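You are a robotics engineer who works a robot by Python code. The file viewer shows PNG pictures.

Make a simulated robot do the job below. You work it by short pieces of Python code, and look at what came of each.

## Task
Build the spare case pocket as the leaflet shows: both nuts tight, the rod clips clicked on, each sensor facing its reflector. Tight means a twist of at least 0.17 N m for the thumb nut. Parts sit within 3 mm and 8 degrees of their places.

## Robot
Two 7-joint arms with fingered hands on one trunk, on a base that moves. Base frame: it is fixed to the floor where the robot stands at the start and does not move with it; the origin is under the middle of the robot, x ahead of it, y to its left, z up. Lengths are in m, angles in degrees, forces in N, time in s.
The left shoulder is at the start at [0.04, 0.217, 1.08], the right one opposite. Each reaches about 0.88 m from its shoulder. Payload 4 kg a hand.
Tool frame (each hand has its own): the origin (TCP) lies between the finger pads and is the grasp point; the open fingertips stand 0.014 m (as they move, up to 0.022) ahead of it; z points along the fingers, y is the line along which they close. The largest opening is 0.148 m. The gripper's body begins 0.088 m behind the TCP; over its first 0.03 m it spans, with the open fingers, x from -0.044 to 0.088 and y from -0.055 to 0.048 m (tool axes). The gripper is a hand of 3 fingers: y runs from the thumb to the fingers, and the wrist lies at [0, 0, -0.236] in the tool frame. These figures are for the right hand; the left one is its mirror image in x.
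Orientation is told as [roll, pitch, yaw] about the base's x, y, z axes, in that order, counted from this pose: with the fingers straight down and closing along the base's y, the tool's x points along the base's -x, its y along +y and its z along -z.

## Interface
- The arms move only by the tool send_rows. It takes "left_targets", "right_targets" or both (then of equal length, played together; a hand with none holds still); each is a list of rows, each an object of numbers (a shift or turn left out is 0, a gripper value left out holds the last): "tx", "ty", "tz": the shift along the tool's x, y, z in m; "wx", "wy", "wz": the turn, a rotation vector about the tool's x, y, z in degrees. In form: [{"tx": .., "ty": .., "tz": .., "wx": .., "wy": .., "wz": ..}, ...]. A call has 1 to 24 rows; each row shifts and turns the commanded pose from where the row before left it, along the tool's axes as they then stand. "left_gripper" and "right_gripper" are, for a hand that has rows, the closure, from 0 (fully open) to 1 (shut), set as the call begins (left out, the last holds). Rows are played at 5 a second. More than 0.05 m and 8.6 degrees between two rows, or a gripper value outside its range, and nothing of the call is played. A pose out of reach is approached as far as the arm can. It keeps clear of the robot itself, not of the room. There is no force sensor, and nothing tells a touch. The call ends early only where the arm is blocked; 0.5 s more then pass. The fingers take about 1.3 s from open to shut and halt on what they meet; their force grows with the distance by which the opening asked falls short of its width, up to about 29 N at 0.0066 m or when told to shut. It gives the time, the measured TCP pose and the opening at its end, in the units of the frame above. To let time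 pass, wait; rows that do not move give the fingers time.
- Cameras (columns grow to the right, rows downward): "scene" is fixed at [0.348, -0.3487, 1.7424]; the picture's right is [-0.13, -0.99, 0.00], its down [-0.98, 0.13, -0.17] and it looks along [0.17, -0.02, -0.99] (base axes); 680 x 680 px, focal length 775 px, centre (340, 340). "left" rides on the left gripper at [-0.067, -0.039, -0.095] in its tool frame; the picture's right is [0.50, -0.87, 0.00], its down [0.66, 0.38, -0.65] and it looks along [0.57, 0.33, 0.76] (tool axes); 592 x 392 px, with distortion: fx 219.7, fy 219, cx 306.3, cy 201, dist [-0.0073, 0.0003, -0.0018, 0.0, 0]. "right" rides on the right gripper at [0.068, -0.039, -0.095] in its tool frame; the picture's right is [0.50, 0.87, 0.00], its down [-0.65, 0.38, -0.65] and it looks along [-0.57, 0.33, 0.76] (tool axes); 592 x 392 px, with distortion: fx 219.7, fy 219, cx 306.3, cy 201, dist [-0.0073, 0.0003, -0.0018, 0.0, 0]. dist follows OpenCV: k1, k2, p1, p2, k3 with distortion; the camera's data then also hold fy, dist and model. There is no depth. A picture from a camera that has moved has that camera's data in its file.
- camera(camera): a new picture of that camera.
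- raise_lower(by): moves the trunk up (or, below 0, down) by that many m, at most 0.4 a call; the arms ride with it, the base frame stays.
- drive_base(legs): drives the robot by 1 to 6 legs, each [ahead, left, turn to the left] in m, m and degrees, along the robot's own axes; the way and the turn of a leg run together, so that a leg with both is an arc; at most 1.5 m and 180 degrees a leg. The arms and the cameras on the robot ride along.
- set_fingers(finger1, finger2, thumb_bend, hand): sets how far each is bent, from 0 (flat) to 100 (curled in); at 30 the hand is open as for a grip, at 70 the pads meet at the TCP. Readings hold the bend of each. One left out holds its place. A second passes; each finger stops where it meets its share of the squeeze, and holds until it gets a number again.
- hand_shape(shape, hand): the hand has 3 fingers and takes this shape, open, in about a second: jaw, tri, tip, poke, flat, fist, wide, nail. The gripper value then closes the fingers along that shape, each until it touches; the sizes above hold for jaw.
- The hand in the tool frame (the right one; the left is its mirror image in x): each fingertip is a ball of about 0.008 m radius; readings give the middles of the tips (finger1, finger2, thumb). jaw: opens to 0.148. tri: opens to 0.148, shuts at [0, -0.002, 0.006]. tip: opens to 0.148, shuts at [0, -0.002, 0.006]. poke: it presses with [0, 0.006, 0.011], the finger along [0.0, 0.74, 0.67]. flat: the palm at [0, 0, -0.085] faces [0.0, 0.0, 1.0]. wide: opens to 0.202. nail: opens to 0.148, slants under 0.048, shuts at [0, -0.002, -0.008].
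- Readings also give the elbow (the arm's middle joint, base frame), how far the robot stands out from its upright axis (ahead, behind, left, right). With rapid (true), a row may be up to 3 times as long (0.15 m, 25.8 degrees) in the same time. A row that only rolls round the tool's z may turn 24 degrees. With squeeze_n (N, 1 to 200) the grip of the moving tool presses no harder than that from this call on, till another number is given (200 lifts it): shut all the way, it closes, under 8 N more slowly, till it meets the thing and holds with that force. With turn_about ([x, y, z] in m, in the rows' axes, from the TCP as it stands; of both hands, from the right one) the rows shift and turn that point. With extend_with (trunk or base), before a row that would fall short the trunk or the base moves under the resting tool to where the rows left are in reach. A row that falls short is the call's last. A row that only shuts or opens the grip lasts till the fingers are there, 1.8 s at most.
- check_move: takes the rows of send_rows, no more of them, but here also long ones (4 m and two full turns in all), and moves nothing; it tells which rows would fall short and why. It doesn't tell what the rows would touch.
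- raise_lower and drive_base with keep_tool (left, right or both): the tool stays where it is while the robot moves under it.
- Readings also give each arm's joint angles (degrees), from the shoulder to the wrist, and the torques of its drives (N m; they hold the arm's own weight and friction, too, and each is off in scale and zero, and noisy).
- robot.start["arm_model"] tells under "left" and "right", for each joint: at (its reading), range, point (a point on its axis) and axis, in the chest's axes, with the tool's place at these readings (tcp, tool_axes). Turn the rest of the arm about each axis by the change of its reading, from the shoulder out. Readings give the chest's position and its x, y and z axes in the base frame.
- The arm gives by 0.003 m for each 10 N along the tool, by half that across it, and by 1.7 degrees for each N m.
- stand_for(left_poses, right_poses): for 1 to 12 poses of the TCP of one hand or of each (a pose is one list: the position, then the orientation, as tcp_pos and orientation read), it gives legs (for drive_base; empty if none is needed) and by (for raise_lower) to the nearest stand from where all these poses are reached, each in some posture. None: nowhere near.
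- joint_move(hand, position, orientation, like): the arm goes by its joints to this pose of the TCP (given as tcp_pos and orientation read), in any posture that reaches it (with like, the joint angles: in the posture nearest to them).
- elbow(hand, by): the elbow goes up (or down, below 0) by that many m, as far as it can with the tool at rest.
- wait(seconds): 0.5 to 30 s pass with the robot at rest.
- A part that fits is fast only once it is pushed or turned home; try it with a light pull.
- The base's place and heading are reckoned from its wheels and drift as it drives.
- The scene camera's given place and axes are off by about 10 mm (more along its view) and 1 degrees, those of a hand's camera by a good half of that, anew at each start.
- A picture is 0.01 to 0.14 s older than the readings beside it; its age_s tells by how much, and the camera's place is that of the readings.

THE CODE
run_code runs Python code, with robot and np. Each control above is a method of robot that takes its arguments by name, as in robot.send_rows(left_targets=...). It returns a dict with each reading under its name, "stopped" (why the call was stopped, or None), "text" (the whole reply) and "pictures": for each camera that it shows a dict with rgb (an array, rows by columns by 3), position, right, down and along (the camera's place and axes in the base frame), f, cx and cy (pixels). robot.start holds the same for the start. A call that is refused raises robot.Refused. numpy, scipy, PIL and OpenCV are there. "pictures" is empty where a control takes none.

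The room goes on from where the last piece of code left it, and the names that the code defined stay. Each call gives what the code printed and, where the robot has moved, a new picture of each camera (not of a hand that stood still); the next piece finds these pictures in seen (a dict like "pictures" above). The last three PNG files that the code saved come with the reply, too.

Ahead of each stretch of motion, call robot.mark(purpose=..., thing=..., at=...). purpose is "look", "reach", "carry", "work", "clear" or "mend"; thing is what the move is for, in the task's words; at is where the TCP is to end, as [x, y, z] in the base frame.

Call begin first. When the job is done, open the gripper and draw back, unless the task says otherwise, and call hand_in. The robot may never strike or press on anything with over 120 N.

Request:
begin()

```text
The code runs in /workdir/runs/start0.
time: 0.0
left_tcp_pos: [0.4504, -0.0439, 1.017]
left_orientation: [0.2, 0.1, 0.1]
left_width: 0.1476
left_shape: jaw
left_bend: [30.0, 30.0, 30.0]
left_fingertips: [[-0.0711, 0.0409, 0.0067], [0.0703, 0.0415, 0.007], [0.0001, -0.0821, 0.0059]]
left_joint angles: [116.5, 6.3, -94.6, 87.0, -99.0, 109.4, -45.6]
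left_joint torques: [18.67, 0.02, 2.39, -0.89, 0.14, -0.25, 0.24]
left_elbow: [0.372, 0.2267, 1.2419]
right_tcp_pos: [0.1638, -0.5885, 0.9971]
right_orientation: [0.1, 0.2, 0.0]
right_width: 0.1479
right_shape: jaw
right_bend: [30.0, 30.0, 30.0]
right_fingertips: [[0.0714, 0.0408, 0.0058], [-0.0708, 0.0408, 0.0065], [0.0001, -0.0823, 0.0067]]
right_joint angles: [105.5, 23.7, 66.9, 111.4, 27.2, 124.3, -93.0]
right_joint torques: [10.04, -3.71, -6.56, -1.61, -0.01, -0.04, 0.12]
right_elbow: [0.3505, -0.3864, 1.1768]
trunk travel left (down, up): [-0.25, 0.256]
robot x, y, heading: [-0.0011, 0.0006, 0.1]
stands out: [0.545, 0.276, 0.285, 0.679]
chest position: [0.0054, -0.0024, 1.078]
chest axes: [[1.0, 0.0, -0.0041], [0.0, 1.0, 0.0019], [0.0041, -0.0019, 1.0]]
at 0 s; pictures: scene, right, left
```

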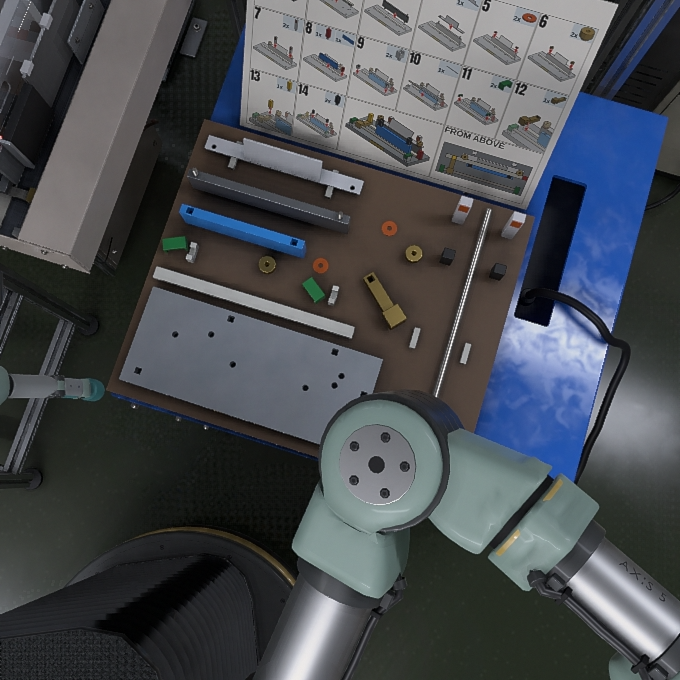

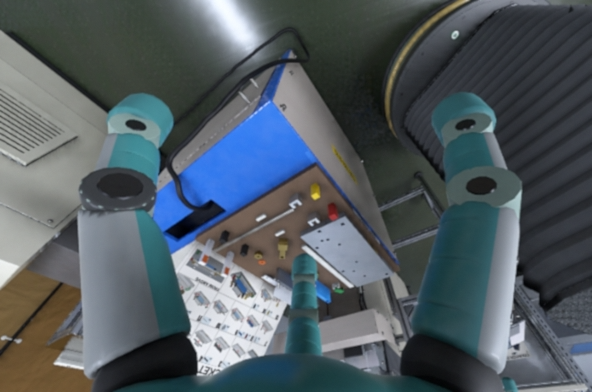

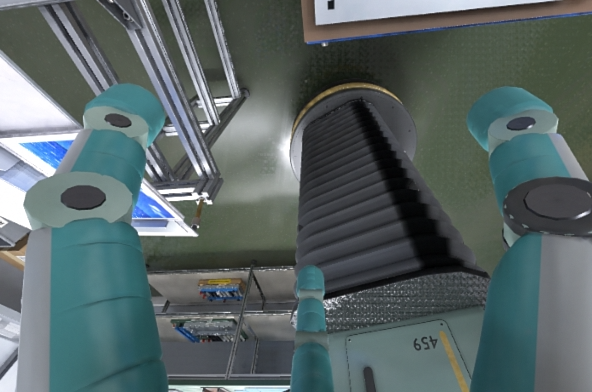

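```python
from PIL import Image
import cv2, json
S=robot.start
print(S.keys())
print(S['arm_model'])
for k,p in S['pictures'].items():
    print(k,{a:b for a,b in p.items() if a!='rgb'})
def save(img,name,box=None,z=3):
    im=Image.fromarray(img)
    if box: im=im.crop(box)
    im=im.resize((int(im.width*z),int(im.height*z)),Image.LANCZOS)
    im.save(name)
sc=S['pictures']['scene']['rgb']
save(sc,'a.png',(230,0,630,220),4)
save(sc,'b.png',(100,110,560,460),3)
save(S['pictures']['right']['rgb'],'c.png',(150,150,410,392),5)
```

```text
dict_keys(['stopped', 'text', 'time', 'left_tcp_pos', 'left_orientation', 'left_width', 'left_shape', 'left_bend', 'left_fingertips', 'left_joint angles', 'left_joint torques', 'left_elbow', 'right_tcp_pos', 'right_orientation', 'right_width', 'right_shape', 'right_bend', 'right_fingertips', 'right_joint angles', 'right_joint torques', 'right_elbow', 'trunk travel left (down, up)', 'robot x, y, heading', 'stands out', 'chest position', 'chest axes', 'pictures', 'arm_model'])
{'left': {'at': [116.5, 6.34, -94.65, 86.99, -99.02, 109.36, -45.64], 'range': [[-66.0, 170.0], [-23.0, 147.0], [-147.0, 147.0], [2.0, 144.0], [-164.0, 164.0], [-164.0, 164.0], [-172.0, 172.0]], 'point': [[0.0356, 0.1485, 0.0007], [0.0356, 0.2186, 0.0006], [0.1328, 0.2308, 0.0495], [0.3638, 0.2295, 0.1632], [0.4063, 0.147, 0.1768], [0.4405, -0.0388, 0.1773], [0.441, -0.0389, 0.1223]], 'axis': [[0.0, -1.0, 0.0019], [-0.4499, 0.0017, 0.8931], [-0.8876, -0.1113, -0.447], [0.4405, 0.0789, -0.8943], [-0.1812, 0.9835, -0.0025], [0.6016, 0.6207, 0.5028], [-0.0073, 0.0028, 1.0]], 'slides': [False, False, False, False, False, False, False], 'tcp': [0.4423, -0.0394, -0.0584], 'tool_axes': [[-1.0, -0.0002, -0.0073], [-0.0002, 1.0, -0.0028], [0.0073, -0.0028, -1.0]]}, 'right': {'at':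 [105.49, 23.66, 66.85, 111.4, 27.23, 124.29, -93.03], 'range': [[-66.0, 170.0], [-23.0, 147.0], [-147.0, 147.0], [2.0, 144.0], [-164.0, 164.0], [-164.0, 164.0], [-172.0, 172.0]], 'point': [[0.0356, -0.1443, 0.0012], [0.0356, -0.2145, 0.0014], [0.1322, -0.2584, 0.0287], [0.3437, -0.3862, 0.1008], [0.2965, -0.4633, 0.1259], [0.1545, -0.5837, 0.158], [0.1549, -0.5839, 0.103]], 'axis': [[0.0, -1.0, 0.0019], [0.2711, -0.0018, -0.9626], [0.8816, -0.4009, 0.249], [0.0973, -0.3619, -0.9271], [-0.7516, -0.6373, 0.1698], [-0.0425, -0.867, -0.4965], [0.0071, -0.0046, -1.0]], 'slides': [False, False, False, False, False, False, False], 'tcp': [0.1562, -0.5848, -0.0777], 'tool_axes': [[-1.0, 0.0003, -0.0071], [0.0004, 1.0, -0.0046], [0.0071, -0.0046, -1.0]]}}
scene {'position': array([ 0.348 , -0.3487,  1.7424]), 'right': array([-0.1291, -0.9916,  0.    ]), 'down': array([-0.9774,  0.1272, -0.1687]), 'along': array([ 0.1673, -0.0218, -0.9857]), 'f': 775.4, 'cx': 340.0, 'cy': 340.0, 'age_s': 0.018}
right {'position': array([ 0.0962, -0.628 ,  1.0928]), 'right': array([-0.4996,  0.8663,  0.0016]), 'down': array([0.657 , 0.3777, 0.6525]), 'along': array([ 0.5646,  0.3271, -0.7578]), 'f': 219.7, 'cx': 306.3, 'cy': 201.0, 'fy': 219.0, 'dist': array([-0.0073,  0.0003, -0.0018,  0.    ,  0.    ]), 'model': 'radial', 'age_s': 0.047}
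left {'position': array([ 0.518 , -0.0826,  1.111 ]), 'right': array([-5.013e-01, -8.652e-01, -4.000e-04]), 'down': array([-0.655 ,  0.3792,  0.6536]), 'along': array([-0.5655,  0.3279, -0.7568]), 'f': 219.7, 'cx': 306.3, 'cy': 201.0, 'fy': 219.0, 'dist': array([-0.0073,  0.0003, -0.0018,  0.    ,  0.    ]), 'model': 'radial', 'age_s': 0.025}
at 0 s; pictures: a.png, b.png, c.png
```

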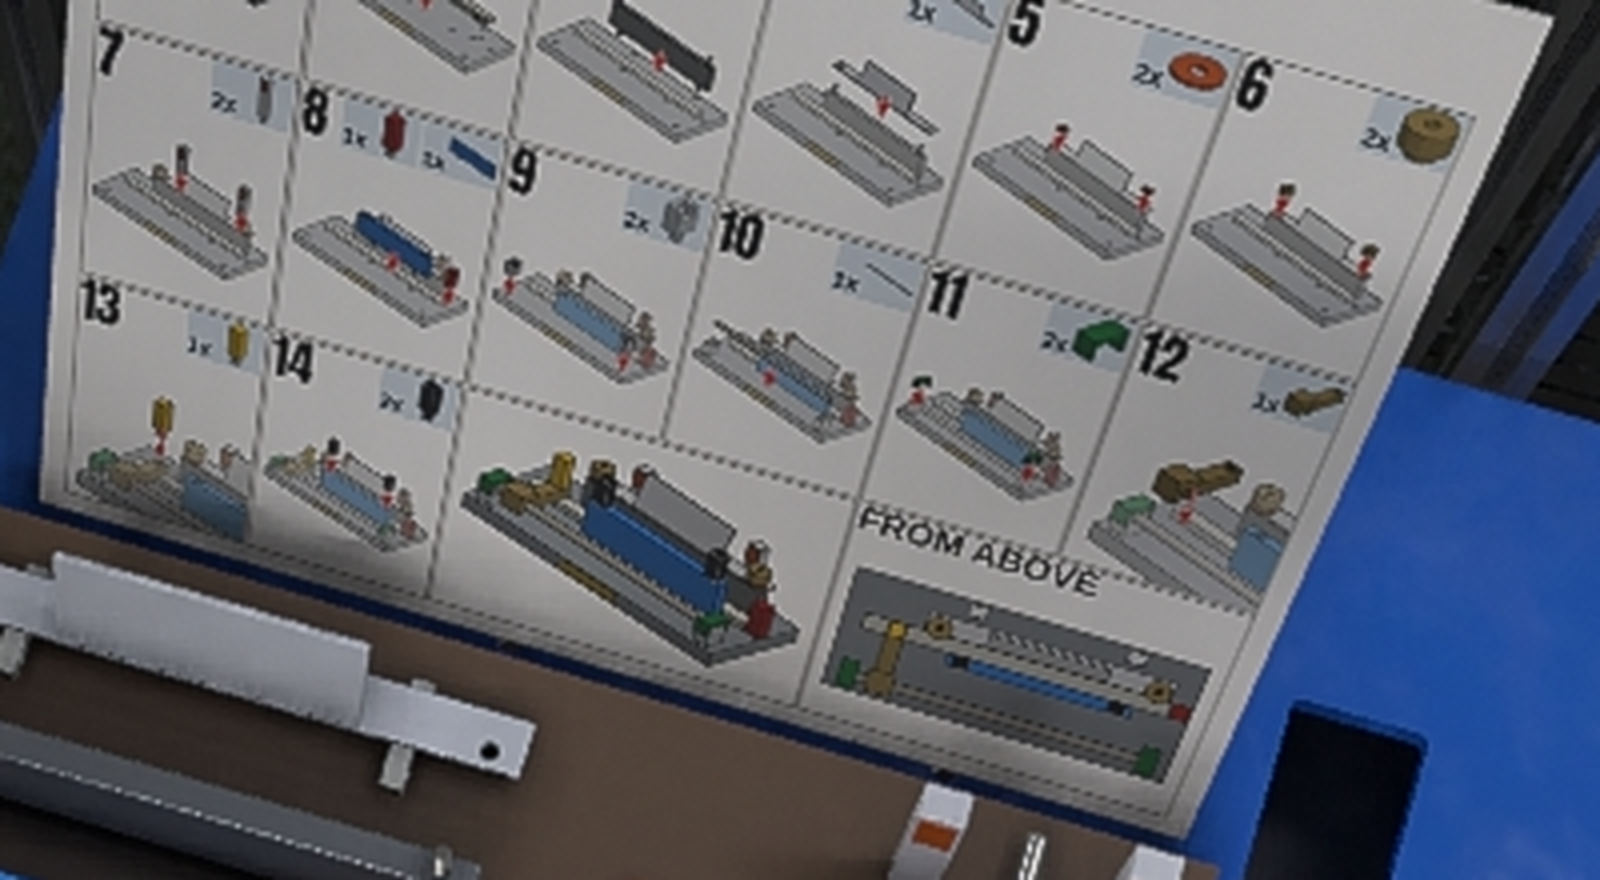

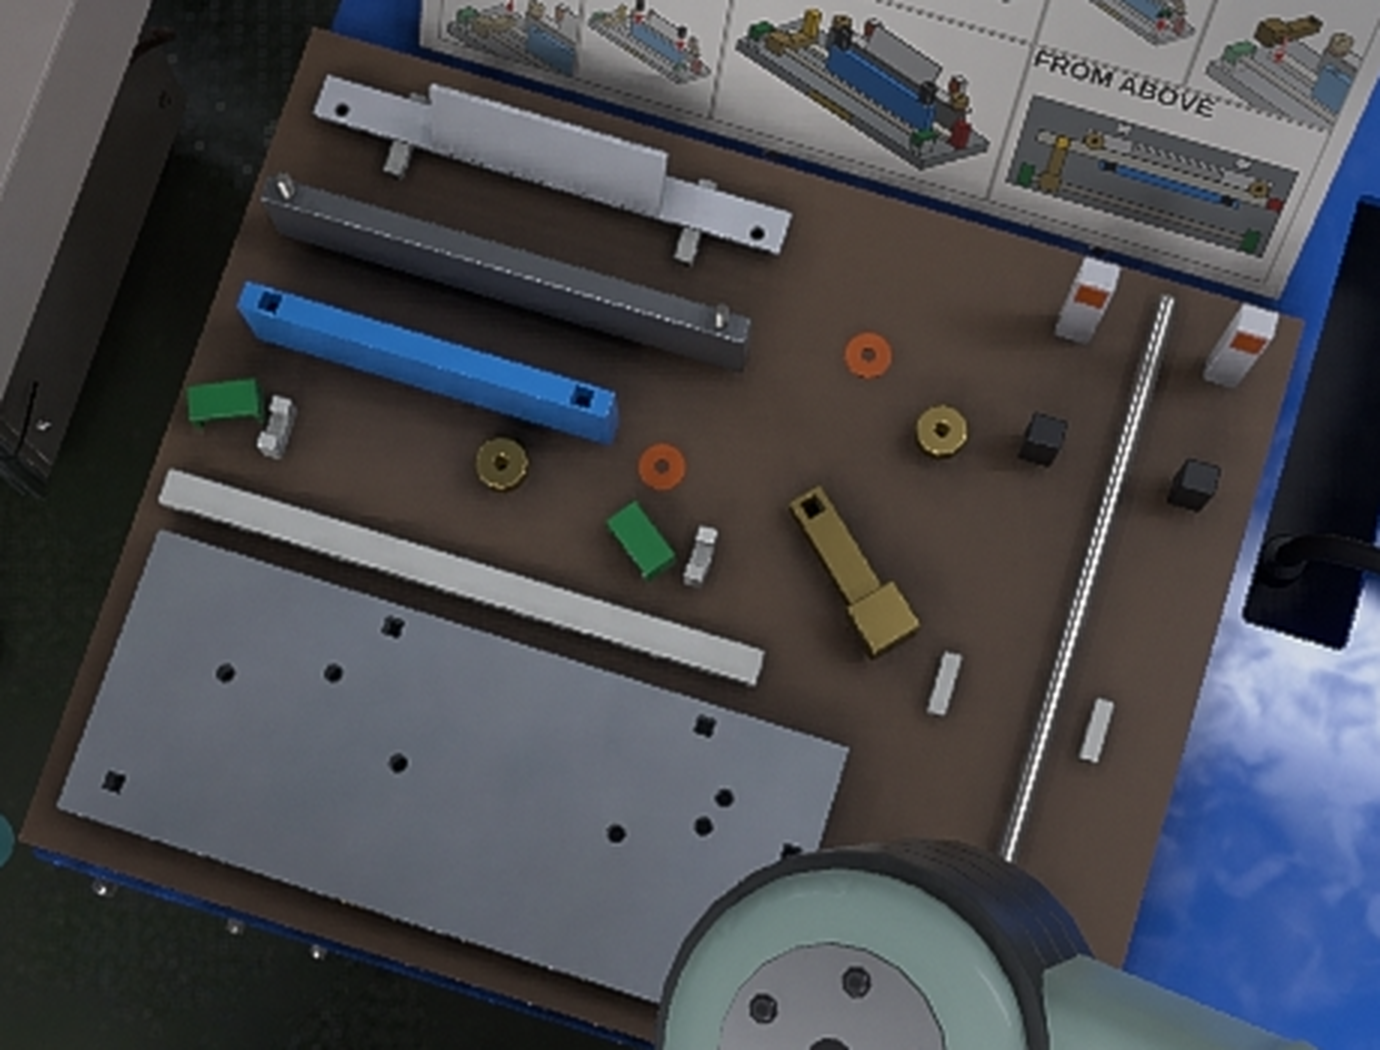

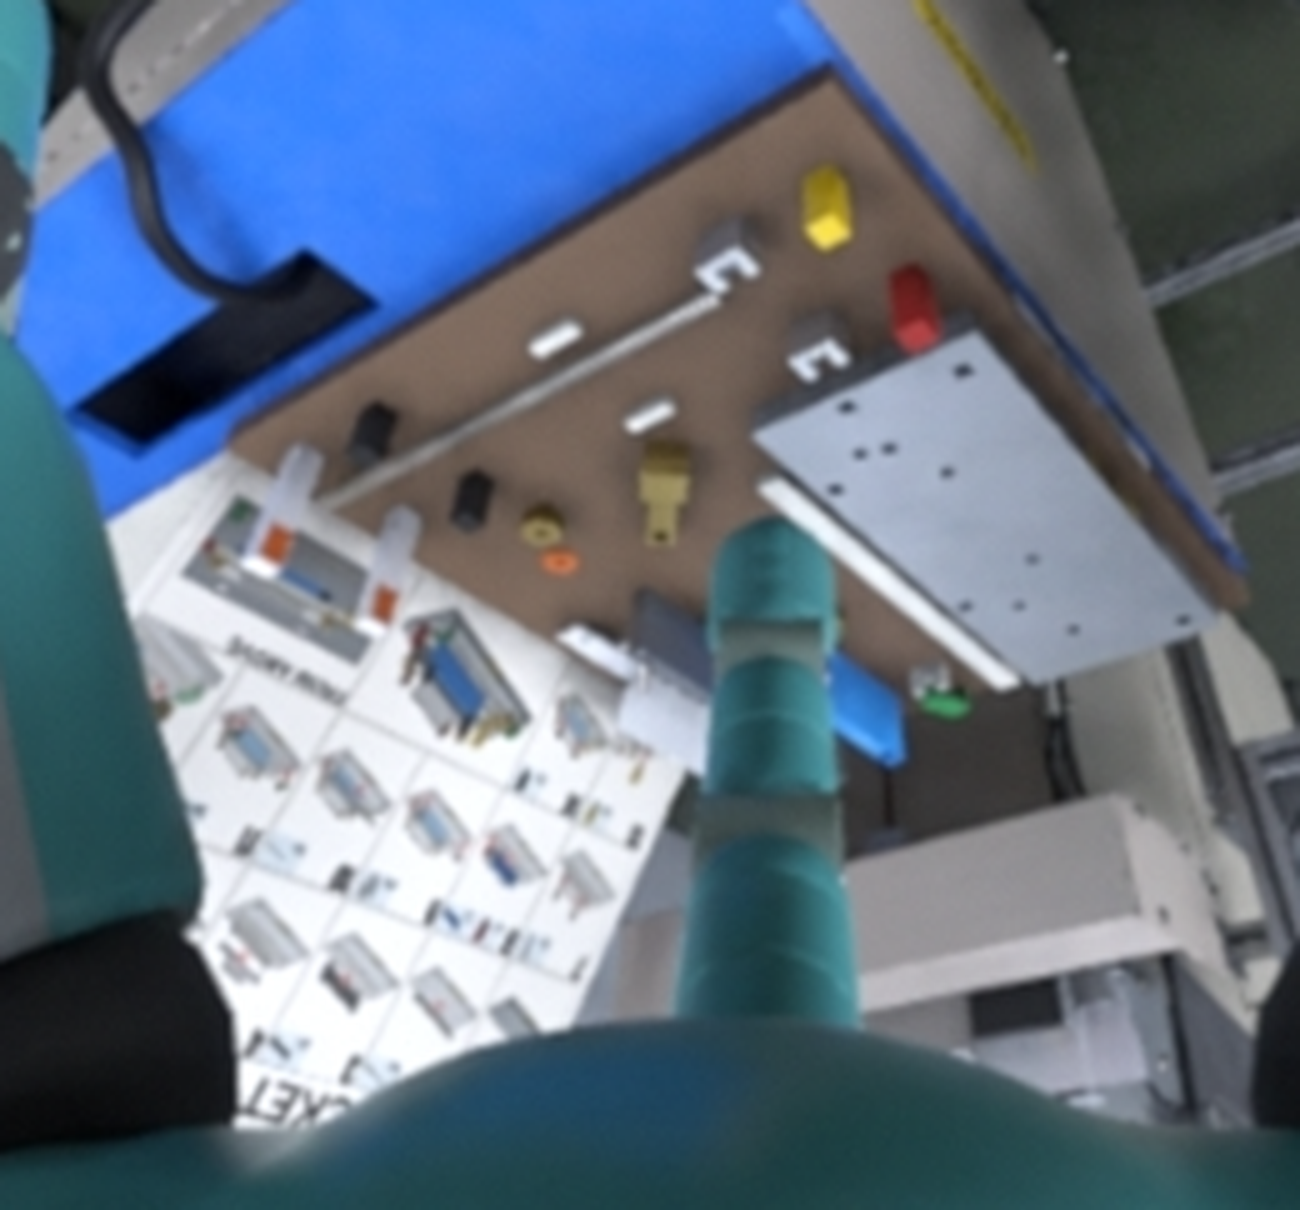

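```python
from scipy.spatial.transform import Rotation as Rot
np.set_printoptions(precision=4,suppress=True,linewidth=150)
def Kof(p): return np.array([[p['f'],0,p['cx']],[0,p.get('fy',p['f']),p['cy']],[0,0,1.]])
def Rof(p):
    R=np.array([p['right'],p['down'],p['along']],float)
    u,s,vt=np.linalg.svd(R); return u@vt
def ray(p,uv):
    d=np.array(p.get('dist',np.zeros(5)),float)
    n=cv2.undistortPoints(np.array([[uv]],float),Kof(p),d)[0,0]
    v=Rof(p).T@np.array([n[0],n[1],1]); return v/np.linalg.norm(v)
def proj(p,X):
    X=np.atleast_2d(X).astype(float)
    Xc=(X-p['position'])@Rof(p).T
    uv,_=cv2.projectPoints(Xc,np.zeros(3),np.zeros(3),Kof(p),np.array(p.get('dist',np.zeros(5)),float))
    return uv[:,0].squeeze()
def onz(p,uv,z):
    r=ray(p,uv); o=np.array(p['position']); return o+r*(z-o[2])/r[2]
def tri(*obs):
    A=np.zeros((3,3));b=np.zeros(3)
    for p,uv in obs:
        r=ray(p,uv);M=np.eye(3)-np.outer(r,r);A+=M;b+=M@p['position']
    X=np.linalg.solve(A,b)
    return X,[np.round(proj(p,X)-uv,1) for p,uv in obs]
P0=S['pictures']
def b2(u,v): return (100+(u+.5)/3-.5,110+(v+.5)/3-.5)
def c2(u,v): return (150+(u+.5)/5-.5,150+(v+.5)/5-.5)
for nm,a,b in [('sq hole FL',(114,781),(1183,620)),('sq back L',(393,626),(965,606)),('sq back R',(705,726),(836,489)),('corner BR',(848,747),(755,436)),('washer',(868,354),(560,561)),('nut',(941,429),(542,527)),('matBR',(1303,320),(228,436)),('hole',(616,833),(948,472)),('arm hole',(812,505),(661,537))]:
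    print(nm,tri((P0['scene'],b2(*a)),(P0['right'],c2(*b))))
```

```text
sq hole FL (array([ 0.5143, -0.0976,  0.719 ]), [array([-1.1,  1.7]), array([-0.8,  0.1])])
sq back L (array([ 0.5683, -0.2277,  0.7196]), [array([-1.1,  1.3]), array([-0.7,  0.1])])
sq back R (array([ 0.5052, -0.3606,  0.7217]), [array([-1.1,  1.1]), array([-0.7,  0.1])])
corner BR (array([ 0.4874, -0.4217,  0.7228]), [array([-1.4,  1.3]), array([-1. ,  0.2])])
washer (array([ 0.6717, -0.4575,  0.7035]), [array([-1.6,  1.1]), array([-0.9,  0.1])])
nut (array([ 0.6288, -0.4845,  0.7144]), [array([-1.6,  1.1]), array([-0.9,  0.1])])
matBR (array([ 0.6649, -0.6621,  0.6945]), [array([-2.5,  1. ]), array([-1.5,  0.1])])
hole (array([ 0.463 , -0.3158,  0.7214]), [array([-0.9,  1.1]), array([-0.7,  0.1])])
arm hole (array([ 0.6005, -0.4214,  0.7164]), [array([-1.3,  1.1]), array([-0.8,  0.1])])
at 0 s; pictures: none, as the robot has not moved
```

```python
def a2(u,v): return (230+(u+.5)/4-.5,(v+.5)/4-.5)
pts=[]
for nm,a,b in [('13',(100,303),(634,836)),('14',(292,358),(530,783)),('7',(110,52),(577,968)),('8',(315,112),(512,942)),('9',(523,170),(436,915)),('10',(740,235),(341,881)),('11',(948,293),(245,843)),('green r',(1147,762),(240,511))]:
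    X,e=tri((P0['scene'],a2(*a)),(P0['right'],c2(*b)));print(nm,X,e);pts.append(X)
# rectification by grid corners
src=np.array([a2(97,22),a2(1472,117),a2(1172,815),a2(66,482)],np.float32)
imgs=[robot.camera(camera='scene')['pictures']['scene']['rgb'].astype(float) for i in range(4)]
print([np.abs(i-sc).mean() for i in imgs])
```

```text
13 [ 0.8909 -0.2997  0.7611] [array([-1.7,  1.3]), array([-0.8,  0.2])]
14 [ 0.8801 -0.3746  0.7405] [array([ 6.4, -4.2]), array([ 3. , -0.5])]
7 [ 0.9328 -0.3159  0.8392] [array([-1.9,  1.5]), array([-0.9,  0.2])]
8 [ 0.9022 -0.3768  0.8406] [array([-2.9,  2. ]), array([-1.3,  0.3])]
9 [ 0.8726 -0.4387  0.8429] [array([-3.3,  2.1]), array([-1.6,  0.4])]
10 [ 0.8427 -0.5049  0.8434] [array([-2. ,  1.1]), array([-1. ,  0.2])]
11 [ 0.8154 -0.5666  0.8428] [array([-2.1,  1. ]), array([-1.1,  0.2])]
green r [ 0.6996 -0.6394  0.715 ] [array([-1.6,  0.7]), array([-0.9,  0.1])]
[np.float64(0.7981185121107266), np.float64(0.7983513552479815), np.float64(0.7993130046136101), np.float64(0.7991904555940023)]
at 0 s; pictures: none, as the robot has not moved
```

```python
imgs+= [robot.camera(camera='scene')['pictures']['scene']['rgb'].astype(float) for i in range(4)]
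sca=np.mean(imgs,0)
# grid: 6 columns, 3 rows
src=np.array([a2(97,22),a2(1355,385),a2(1172,815),a2(66,482)],np.float32)
W=1800;Hh=330
dst=np.array([[0,Hh],[W,Hh],[W,3*Hh],[0,3*Hh]],np.float32)
src=np.array([a2(97,24),a2(1355,385),a2(1172,815),a2(66,482)],np.float32)
Hm=cv2.getPerspectiveTransform(src,dst+20)
out=cv2.warpPerspective(sca.astype(np.float32),Hm,(W+40,3*Hh+40),flags=cv2.INTER_LANCZOS4)
out=np.clip(out*1.35,0,255).astype(np.uint8)
Image.fromarray(out).save('a.png')
Hm2=cv2.getPerspectiveTransform(src,(dst-np.array([600,660]))*np.array([1.5,1.8],np.float32).astype(np.float32)+0) if False else None
save(out,'b.png',(600,660,1240,1030),2.6)
save(out,'c.png',(1200,660,1840,1030),2.6)
```

```text
at 0 s; pictures: a.png, b.png, c.png
```

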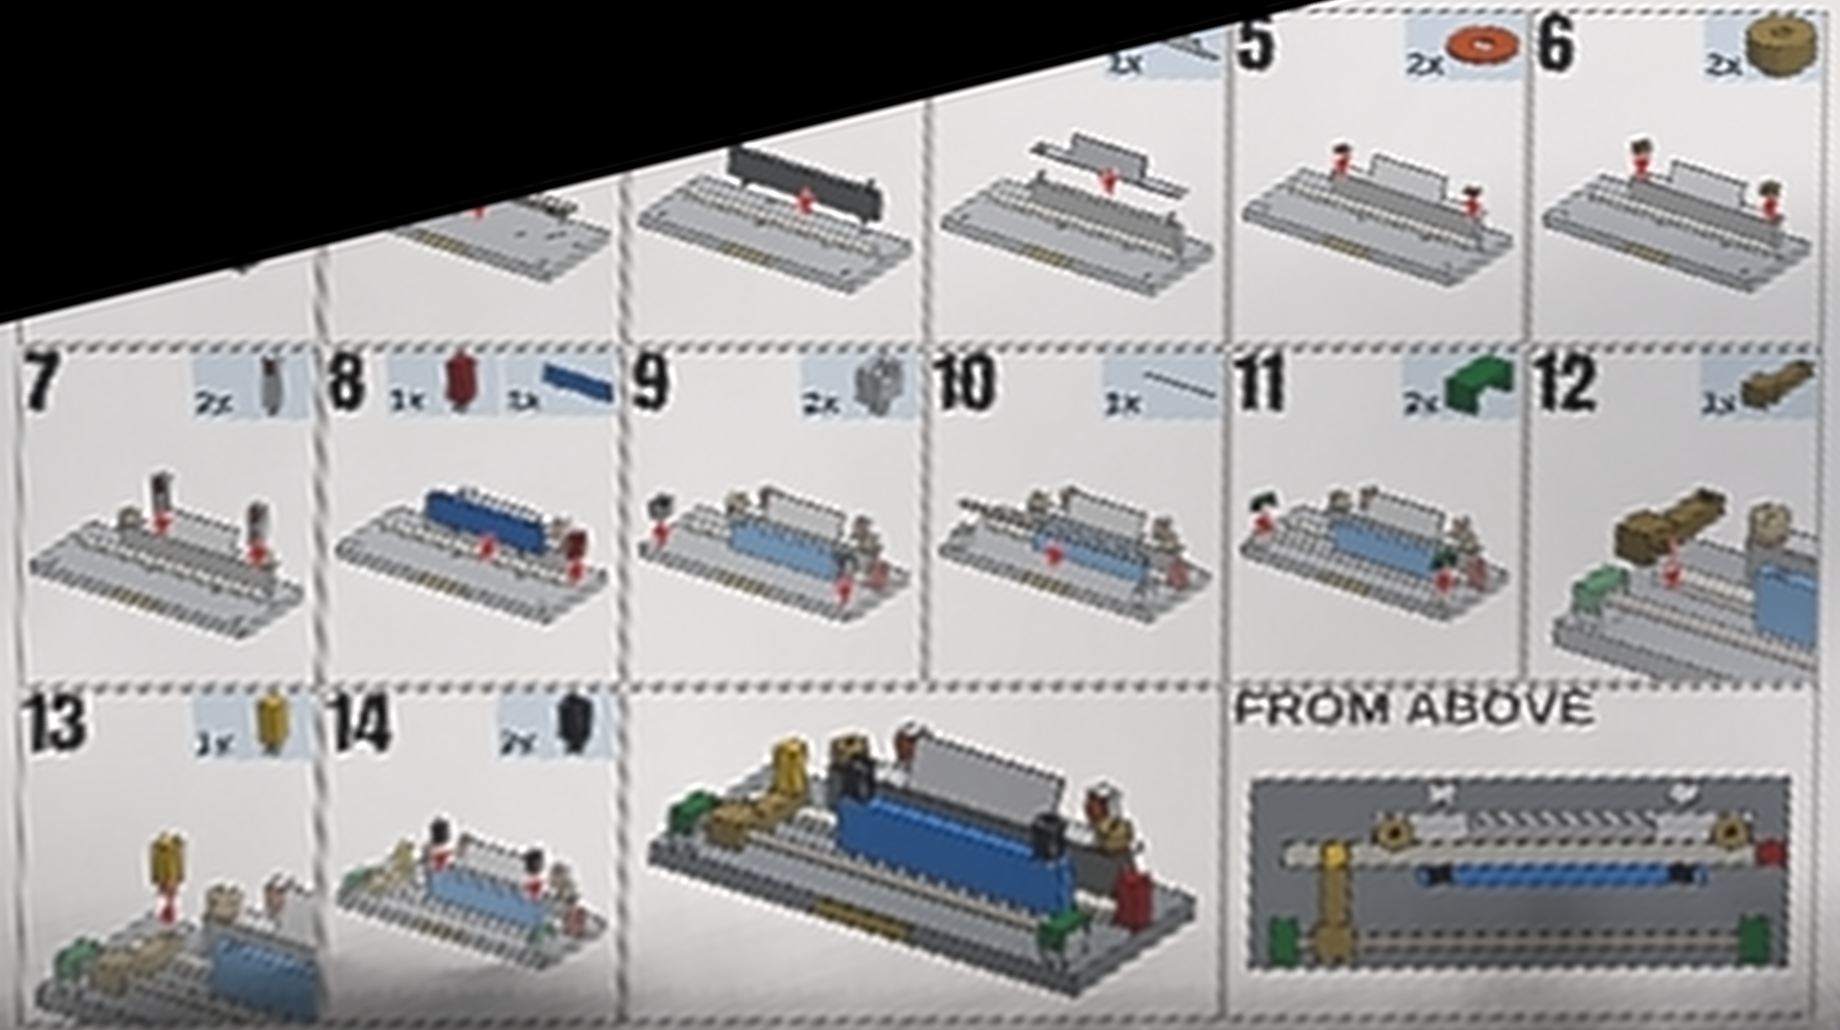

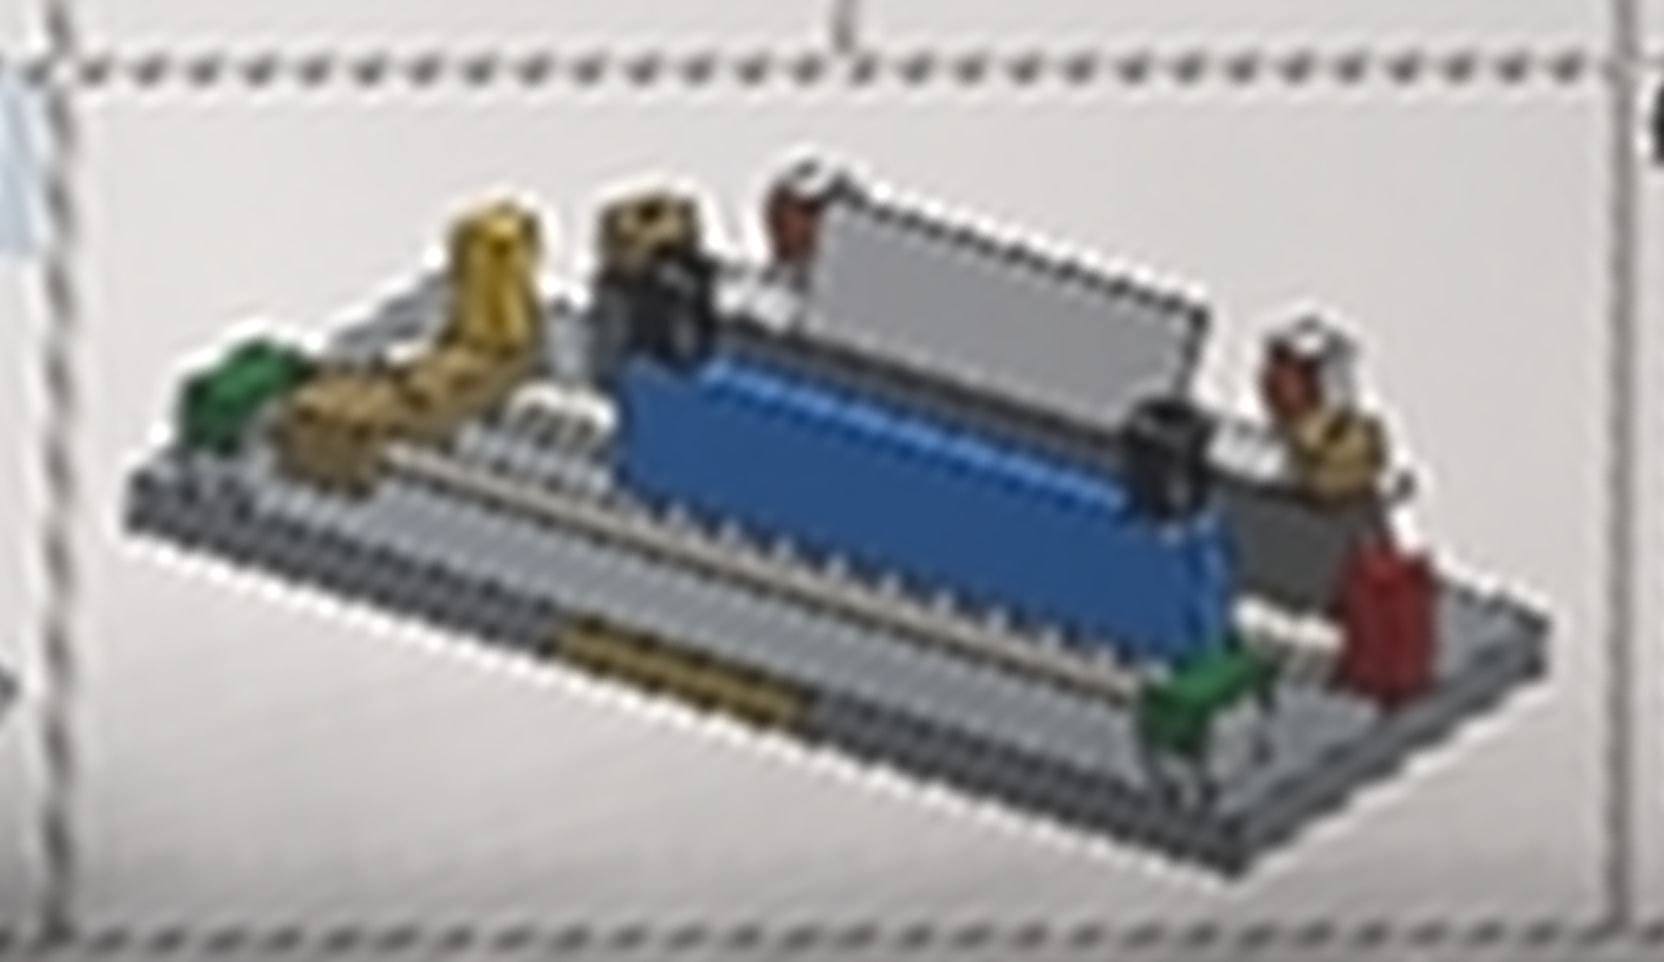

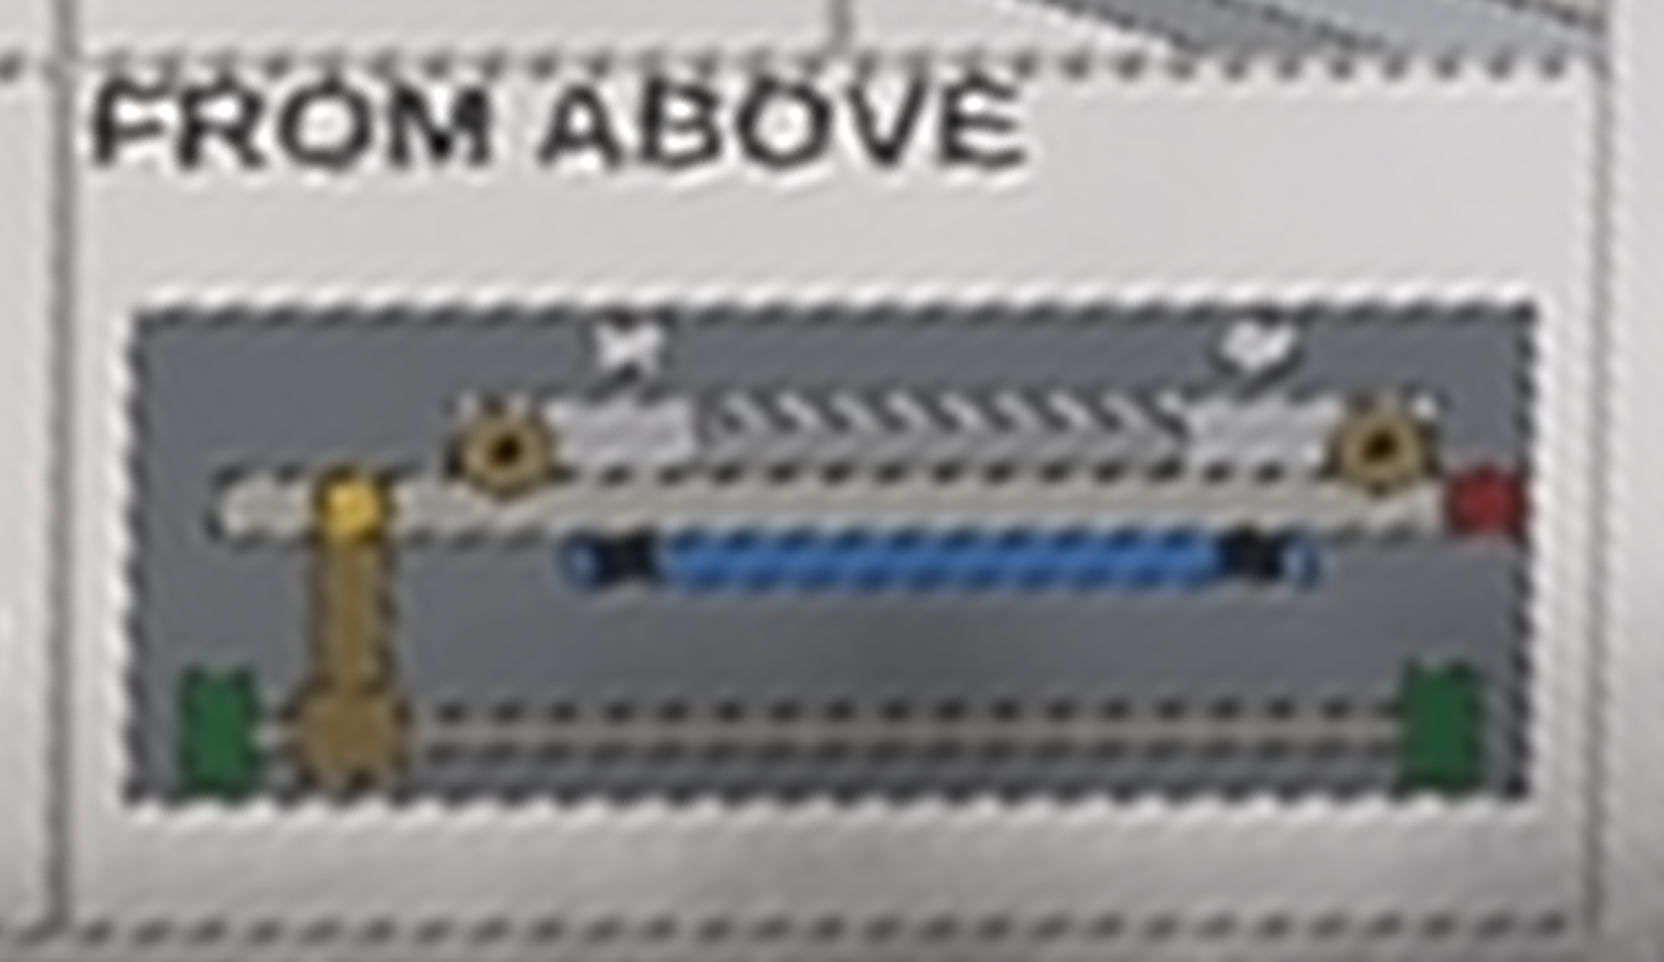

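```python
ps=dict(P0['scene']); ps['rgb']=np.clip(sca,0,255).astype(np.uint8)
A_=onz(ps,b2(160,531),0.72);B_=onz(ps,b2(848,747),0.72);C_=onz(ps,b2(57,806),0.72)
print(A_,B_,C_,np.linalg.norm(B_-A_),np.linalg.norm(C_-A_))
d=B_-A_; th=np.degrees(np.arctan2(d[1],d[0]))+90; print(th, np.degrees(np.arctan2(*(A_-C_)[[1,0]])))
ctr=(B_+C_)/2; print(ctr)
def ortho(p,org,th,z,u0,u1,v0,v1,s=3000,grid=0.02,gain=1.0):
    eu=np.array([np.sin(np.radians(th)),-np.cos(np.radians(th)),0]);ev=np.array([np.cos(np.radians(th)),np.sin(np.radians(th)),0])
    us=np.arange(u0,u1,1/s);vs=np.arange(v1,v0,-1/s)
    U,V=np.meshgrid(us,vs)
    X=np.array([org[0],org[1],z])+U[...,None]*eu+V[...,None]*ev
    Xc=(X-p['position'])@Rof(p).T
    x=Xc[...,0]/Xc[...,2];y=Xc[...,1]/Xc[...,2]
    k1,k2,p1,p2,k3=p.get('dist',np.zeros(5));r2=x*x+y*y
    f=1+k1*r2+k2*r2*r2
    xd=x*f+2*p1*x*y+p2*(r2+2*x*x);yd=y*f+p1*(r2+2*y*y)+2*p2*x*y
    mx=(p['f']*xd+p['cx']).astype(np.float32);my=(p.get('fy',p['f'])*yd+p['cy']).astype(np.float32)
    mx[Xc[...,2]<=0]=-1
    o=cv2.remap(p['rgb'],mx,my,cv2.INTER_CUBIC)
    o=np.clip(o*gain,0,255).astype(np.uint8)
    if grid:
        for u in np.arange(np.ceil(u0/grid)*grid,u1,grid):
            c=int(round((u-u0)*s));cv2.line(o,(c,0),(c,8),(255,255,0),1);cv2.putText(o,'%d'%round(u*1000),(c-12,20),0,0.4,(255,255,0),1)
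            for v in np.arange(np.ceil(v0/grid)*grid,v1,grid):
                r=int(round((v1-v)*s));cv2.circle(o,(c,r),1,(255,255,0),-1)
        for v in np.arange(np.ceil(v0/grid)*grid,v1,grid):
            r=int(round((v1-v)*s));cv2.line(o,(0,r),(8,r),(255,255,0),1);cv2.putText(o,'%d'%round(v*1000),(10,r+4),0,0.4,(255,255,0),1)
    return o
Image.fromarray(ortho(ps,ctr,th,0.72,-0.22,0.40,-0.12,0.36,s=2600,gain=1.4)).save('a.png')
Image.fromarray(ortho(P0['right'],ctr,th,0.70,-0.22,0.40,-0.12,0.36,s=2000)).save('b.png')
```

```text
[ 0.6268 -0.1297  0.72  ] [ 0.4892 -0.424   0.72  ] [ 0.5083 -0.0735  0.72  ] 0.32481730405075226 0.13122718588068008
-25.064387615377015 -25.376216209936455
[ 0.4987 -0.2487  0.72  ]
at 0 s; pictures: a.png, b.png
```

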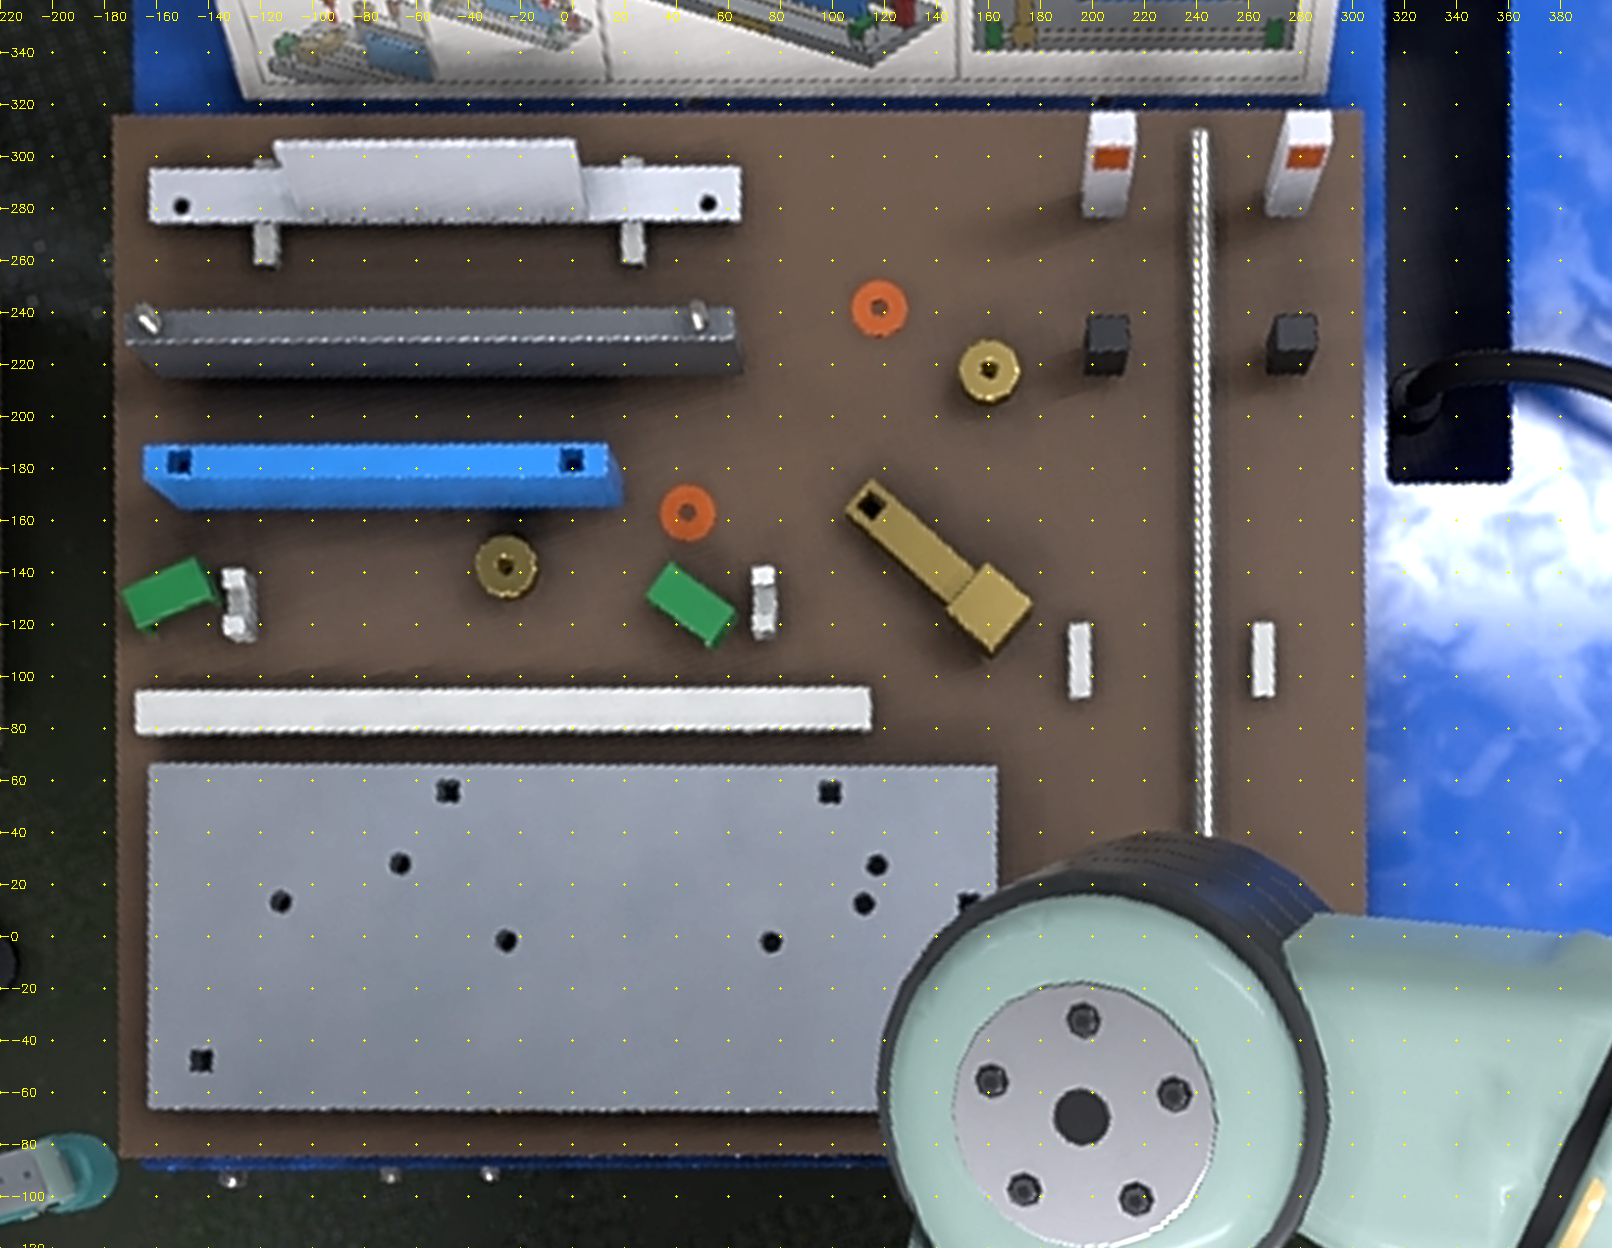

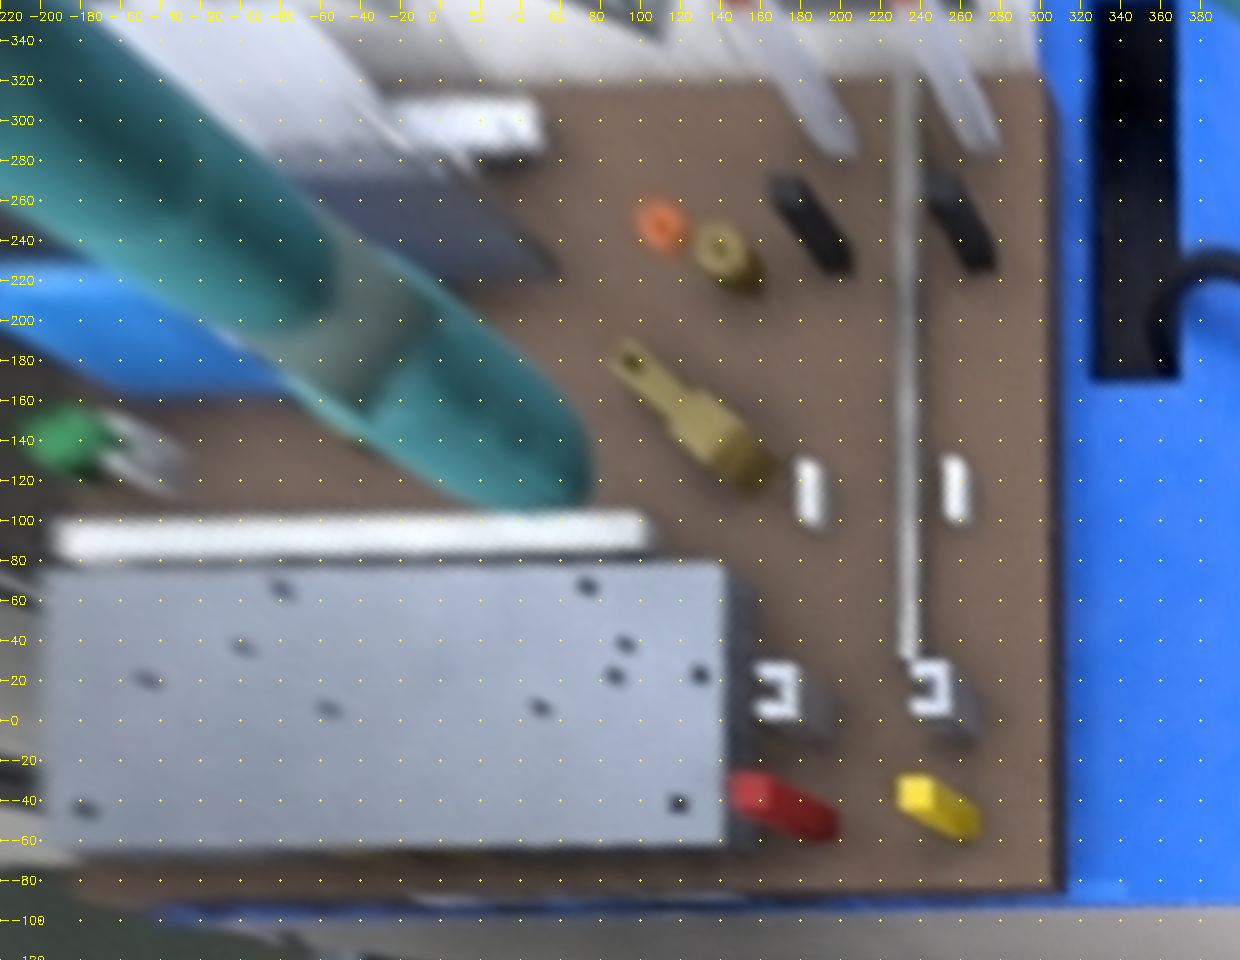

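```python
from scipy.optimize import least_squares
AM=S['arm_model']
R0=np.diag([-1.,1,-1])
def rpy2R(o): return Rot.from_euler('xyz',o,degrees=True).as_matrix()@R0
def R2rpy(R): return Rot.from_matrix(R@R0.T).as_euler('xyz',degrees=True)
def fk(q,hand='right',full=False):
    m=AM[hand];Rr=np.eye(3);t=np.zeros(3);pts=[];axs=[]
    for i in range(7):
        a=np.array(m['axis'][i]);a=a/np.linalg.norm(a);p=np.array(m['point'][i])
        pts.append(Rr@p+t);axs.append(Rr@a)
        Ri=Rot.from_rotvec(a*np.radians(q[i]-m['at'][i])).as_matrix()
        t=Rr@(p-Ri@p)+t;Rr=Rr@Ri
    P=Rr@np.array(m['tcp'])+t;R=Rr@np.array(m['tool_axes']).T
    return (P,R,np.array(pts),np.array(axs)) if full else (P,R)
def ik(P,R,q0,hand='right',margin=5,n=80):
    rg=np.array(AM[hand]['range']);lo=rg[:,0]+margin;hi=rg[:,1]-margin;q=np.clip(np.array(q0,float),lo,hi)
    for it in range(n):
        p,r,pts,axs=fk(q,hand,True)
        e=np.r_[P-p,0.3*Rot.from_matrix(R@r.T).as_rotvec()]
        if np.linalg.norm(e)<2e-4:break
        J=np.vstack([np.cross(axs,p-pts).T,0.3*axs.T])
        free=np.ones(7,bool)
        for k in range(3):
            Jf=J*free
            dq=np.degrees(Jf.T@np.linalg.solve(Jf@Jf.T+1e-4*np.eye(6),e))
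            bad=((q<=lo+1e-6)&(dq<0))|((q>=hi-1e-6)&(dq>0))
            if not bad.any():break
            free&=~bad
        dq*=min(1,15/np.abs(dq).max());q=np.clip(q+dq,lo,hi)
    return q,np.linalg.norm(e)
TH=-25.2;ORG=np.array([0.4987,-0.2487,0.72])
def frame(th): 
    c,s=np.cos(np.radians(th)),np.sin(np.radians(th));return np.array([[s,c,0],[-c,s,0],[0,0,1]])
FT=frame(TH)
def T2B(x): return ORG+FT@np.array(x,float)
def B2T(x): return (np.array(x,float)-ORG)@FT
print('robot',B2T([0,0,0]))
for uv in [(88,325),(33,478),(230,530),(290,580),(150,532)]: print(uv,B2T(onz(ps,uv,0.02)),B2T(onz(ps,uv,0.25)))
print('machine',[ (B2T(t[0]),t[1]) for t in [tri((ps,(88,270)),(P0['right'],c2(1120,797))),tri((ps,(25,258)),(P0['right'],c2(1145,915)))]])
print('knobs',B2T(onz(ps,b2(102,887),0.5)))
for h in ['left','right']:
    print(h,B2T(S[h+'_tcp_pos']),B2T(S[h+'_elbow']))
for e in [2,20,40,90,120,144]:
    q=np.array(AM['right']['at']);q[3]=e;p,r,pts,axs=fk(q,full=True);print(e,np.linalg.norm(pts[5]-pts[1]))
for e in [-164,-120,-60,0,60,120,164]:
    q=np.array(AM['right']['at']);q[5]=e;p,r,pts,axs=fk(q,full=True);print(e,np.degrees(np.arccos(axs[4]@axs[6])))
```

```text
robot [-0.0127 -0.5571 -0.72  ]
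(88, 325) [-0.4884  0.0457 -0.7   ] [-0.4026  0.0271 -0.47  ]
(33, 478) [-0.4812 -0.3097 -0.7   ] [-0.3963 -0.2808 -0.47  ]
(230, 530) [-0.0346 -0.2827 -0.7   ] [-0.0093 -0.2575 -0.47  ]
(290, 580) [ 0.1219 -0.342  -0.7   ] [ 0.1263 -0.3088 -0.47  ]
(150, 532) [-0.1979 -0.3395 -0.7   ] [-0.1508 -0.3067 -0.47  ]
machine [(array([-0.2341,  0.0475,  0.054 ]), [array([-2.3,  2.9]), array([-1.4,  0.2])]), (array([-0.2834,  0.0462,  0.1119]), [array([ 7. , -8.2]), array([ 4. , -0.3])])]
knobs [-0.1927 -0.0934 -0.22  ]
left [-0.1647 -0.1309  0.297 ] [-0.3762 -0.3171  0.5219]
right [ 0.4501 -0.1583  0.2771] [ 0.1877 -0.0755  0.4568]
2 0.6439675272768073
20 0.643862720438986
40 0.6255098926223156
90 0.5010121633696678
120 0.3811584543336399
144 0.2690392426566018
-164 118.07302968276774
-120 97.1670920856392
-60 51.31401756958055
0 0.003935678708347375
60 51.30803546246998
120 97.16238600085039
164 118.07134538369777
at 0 s; pictures: none, as the robot has not moved
```

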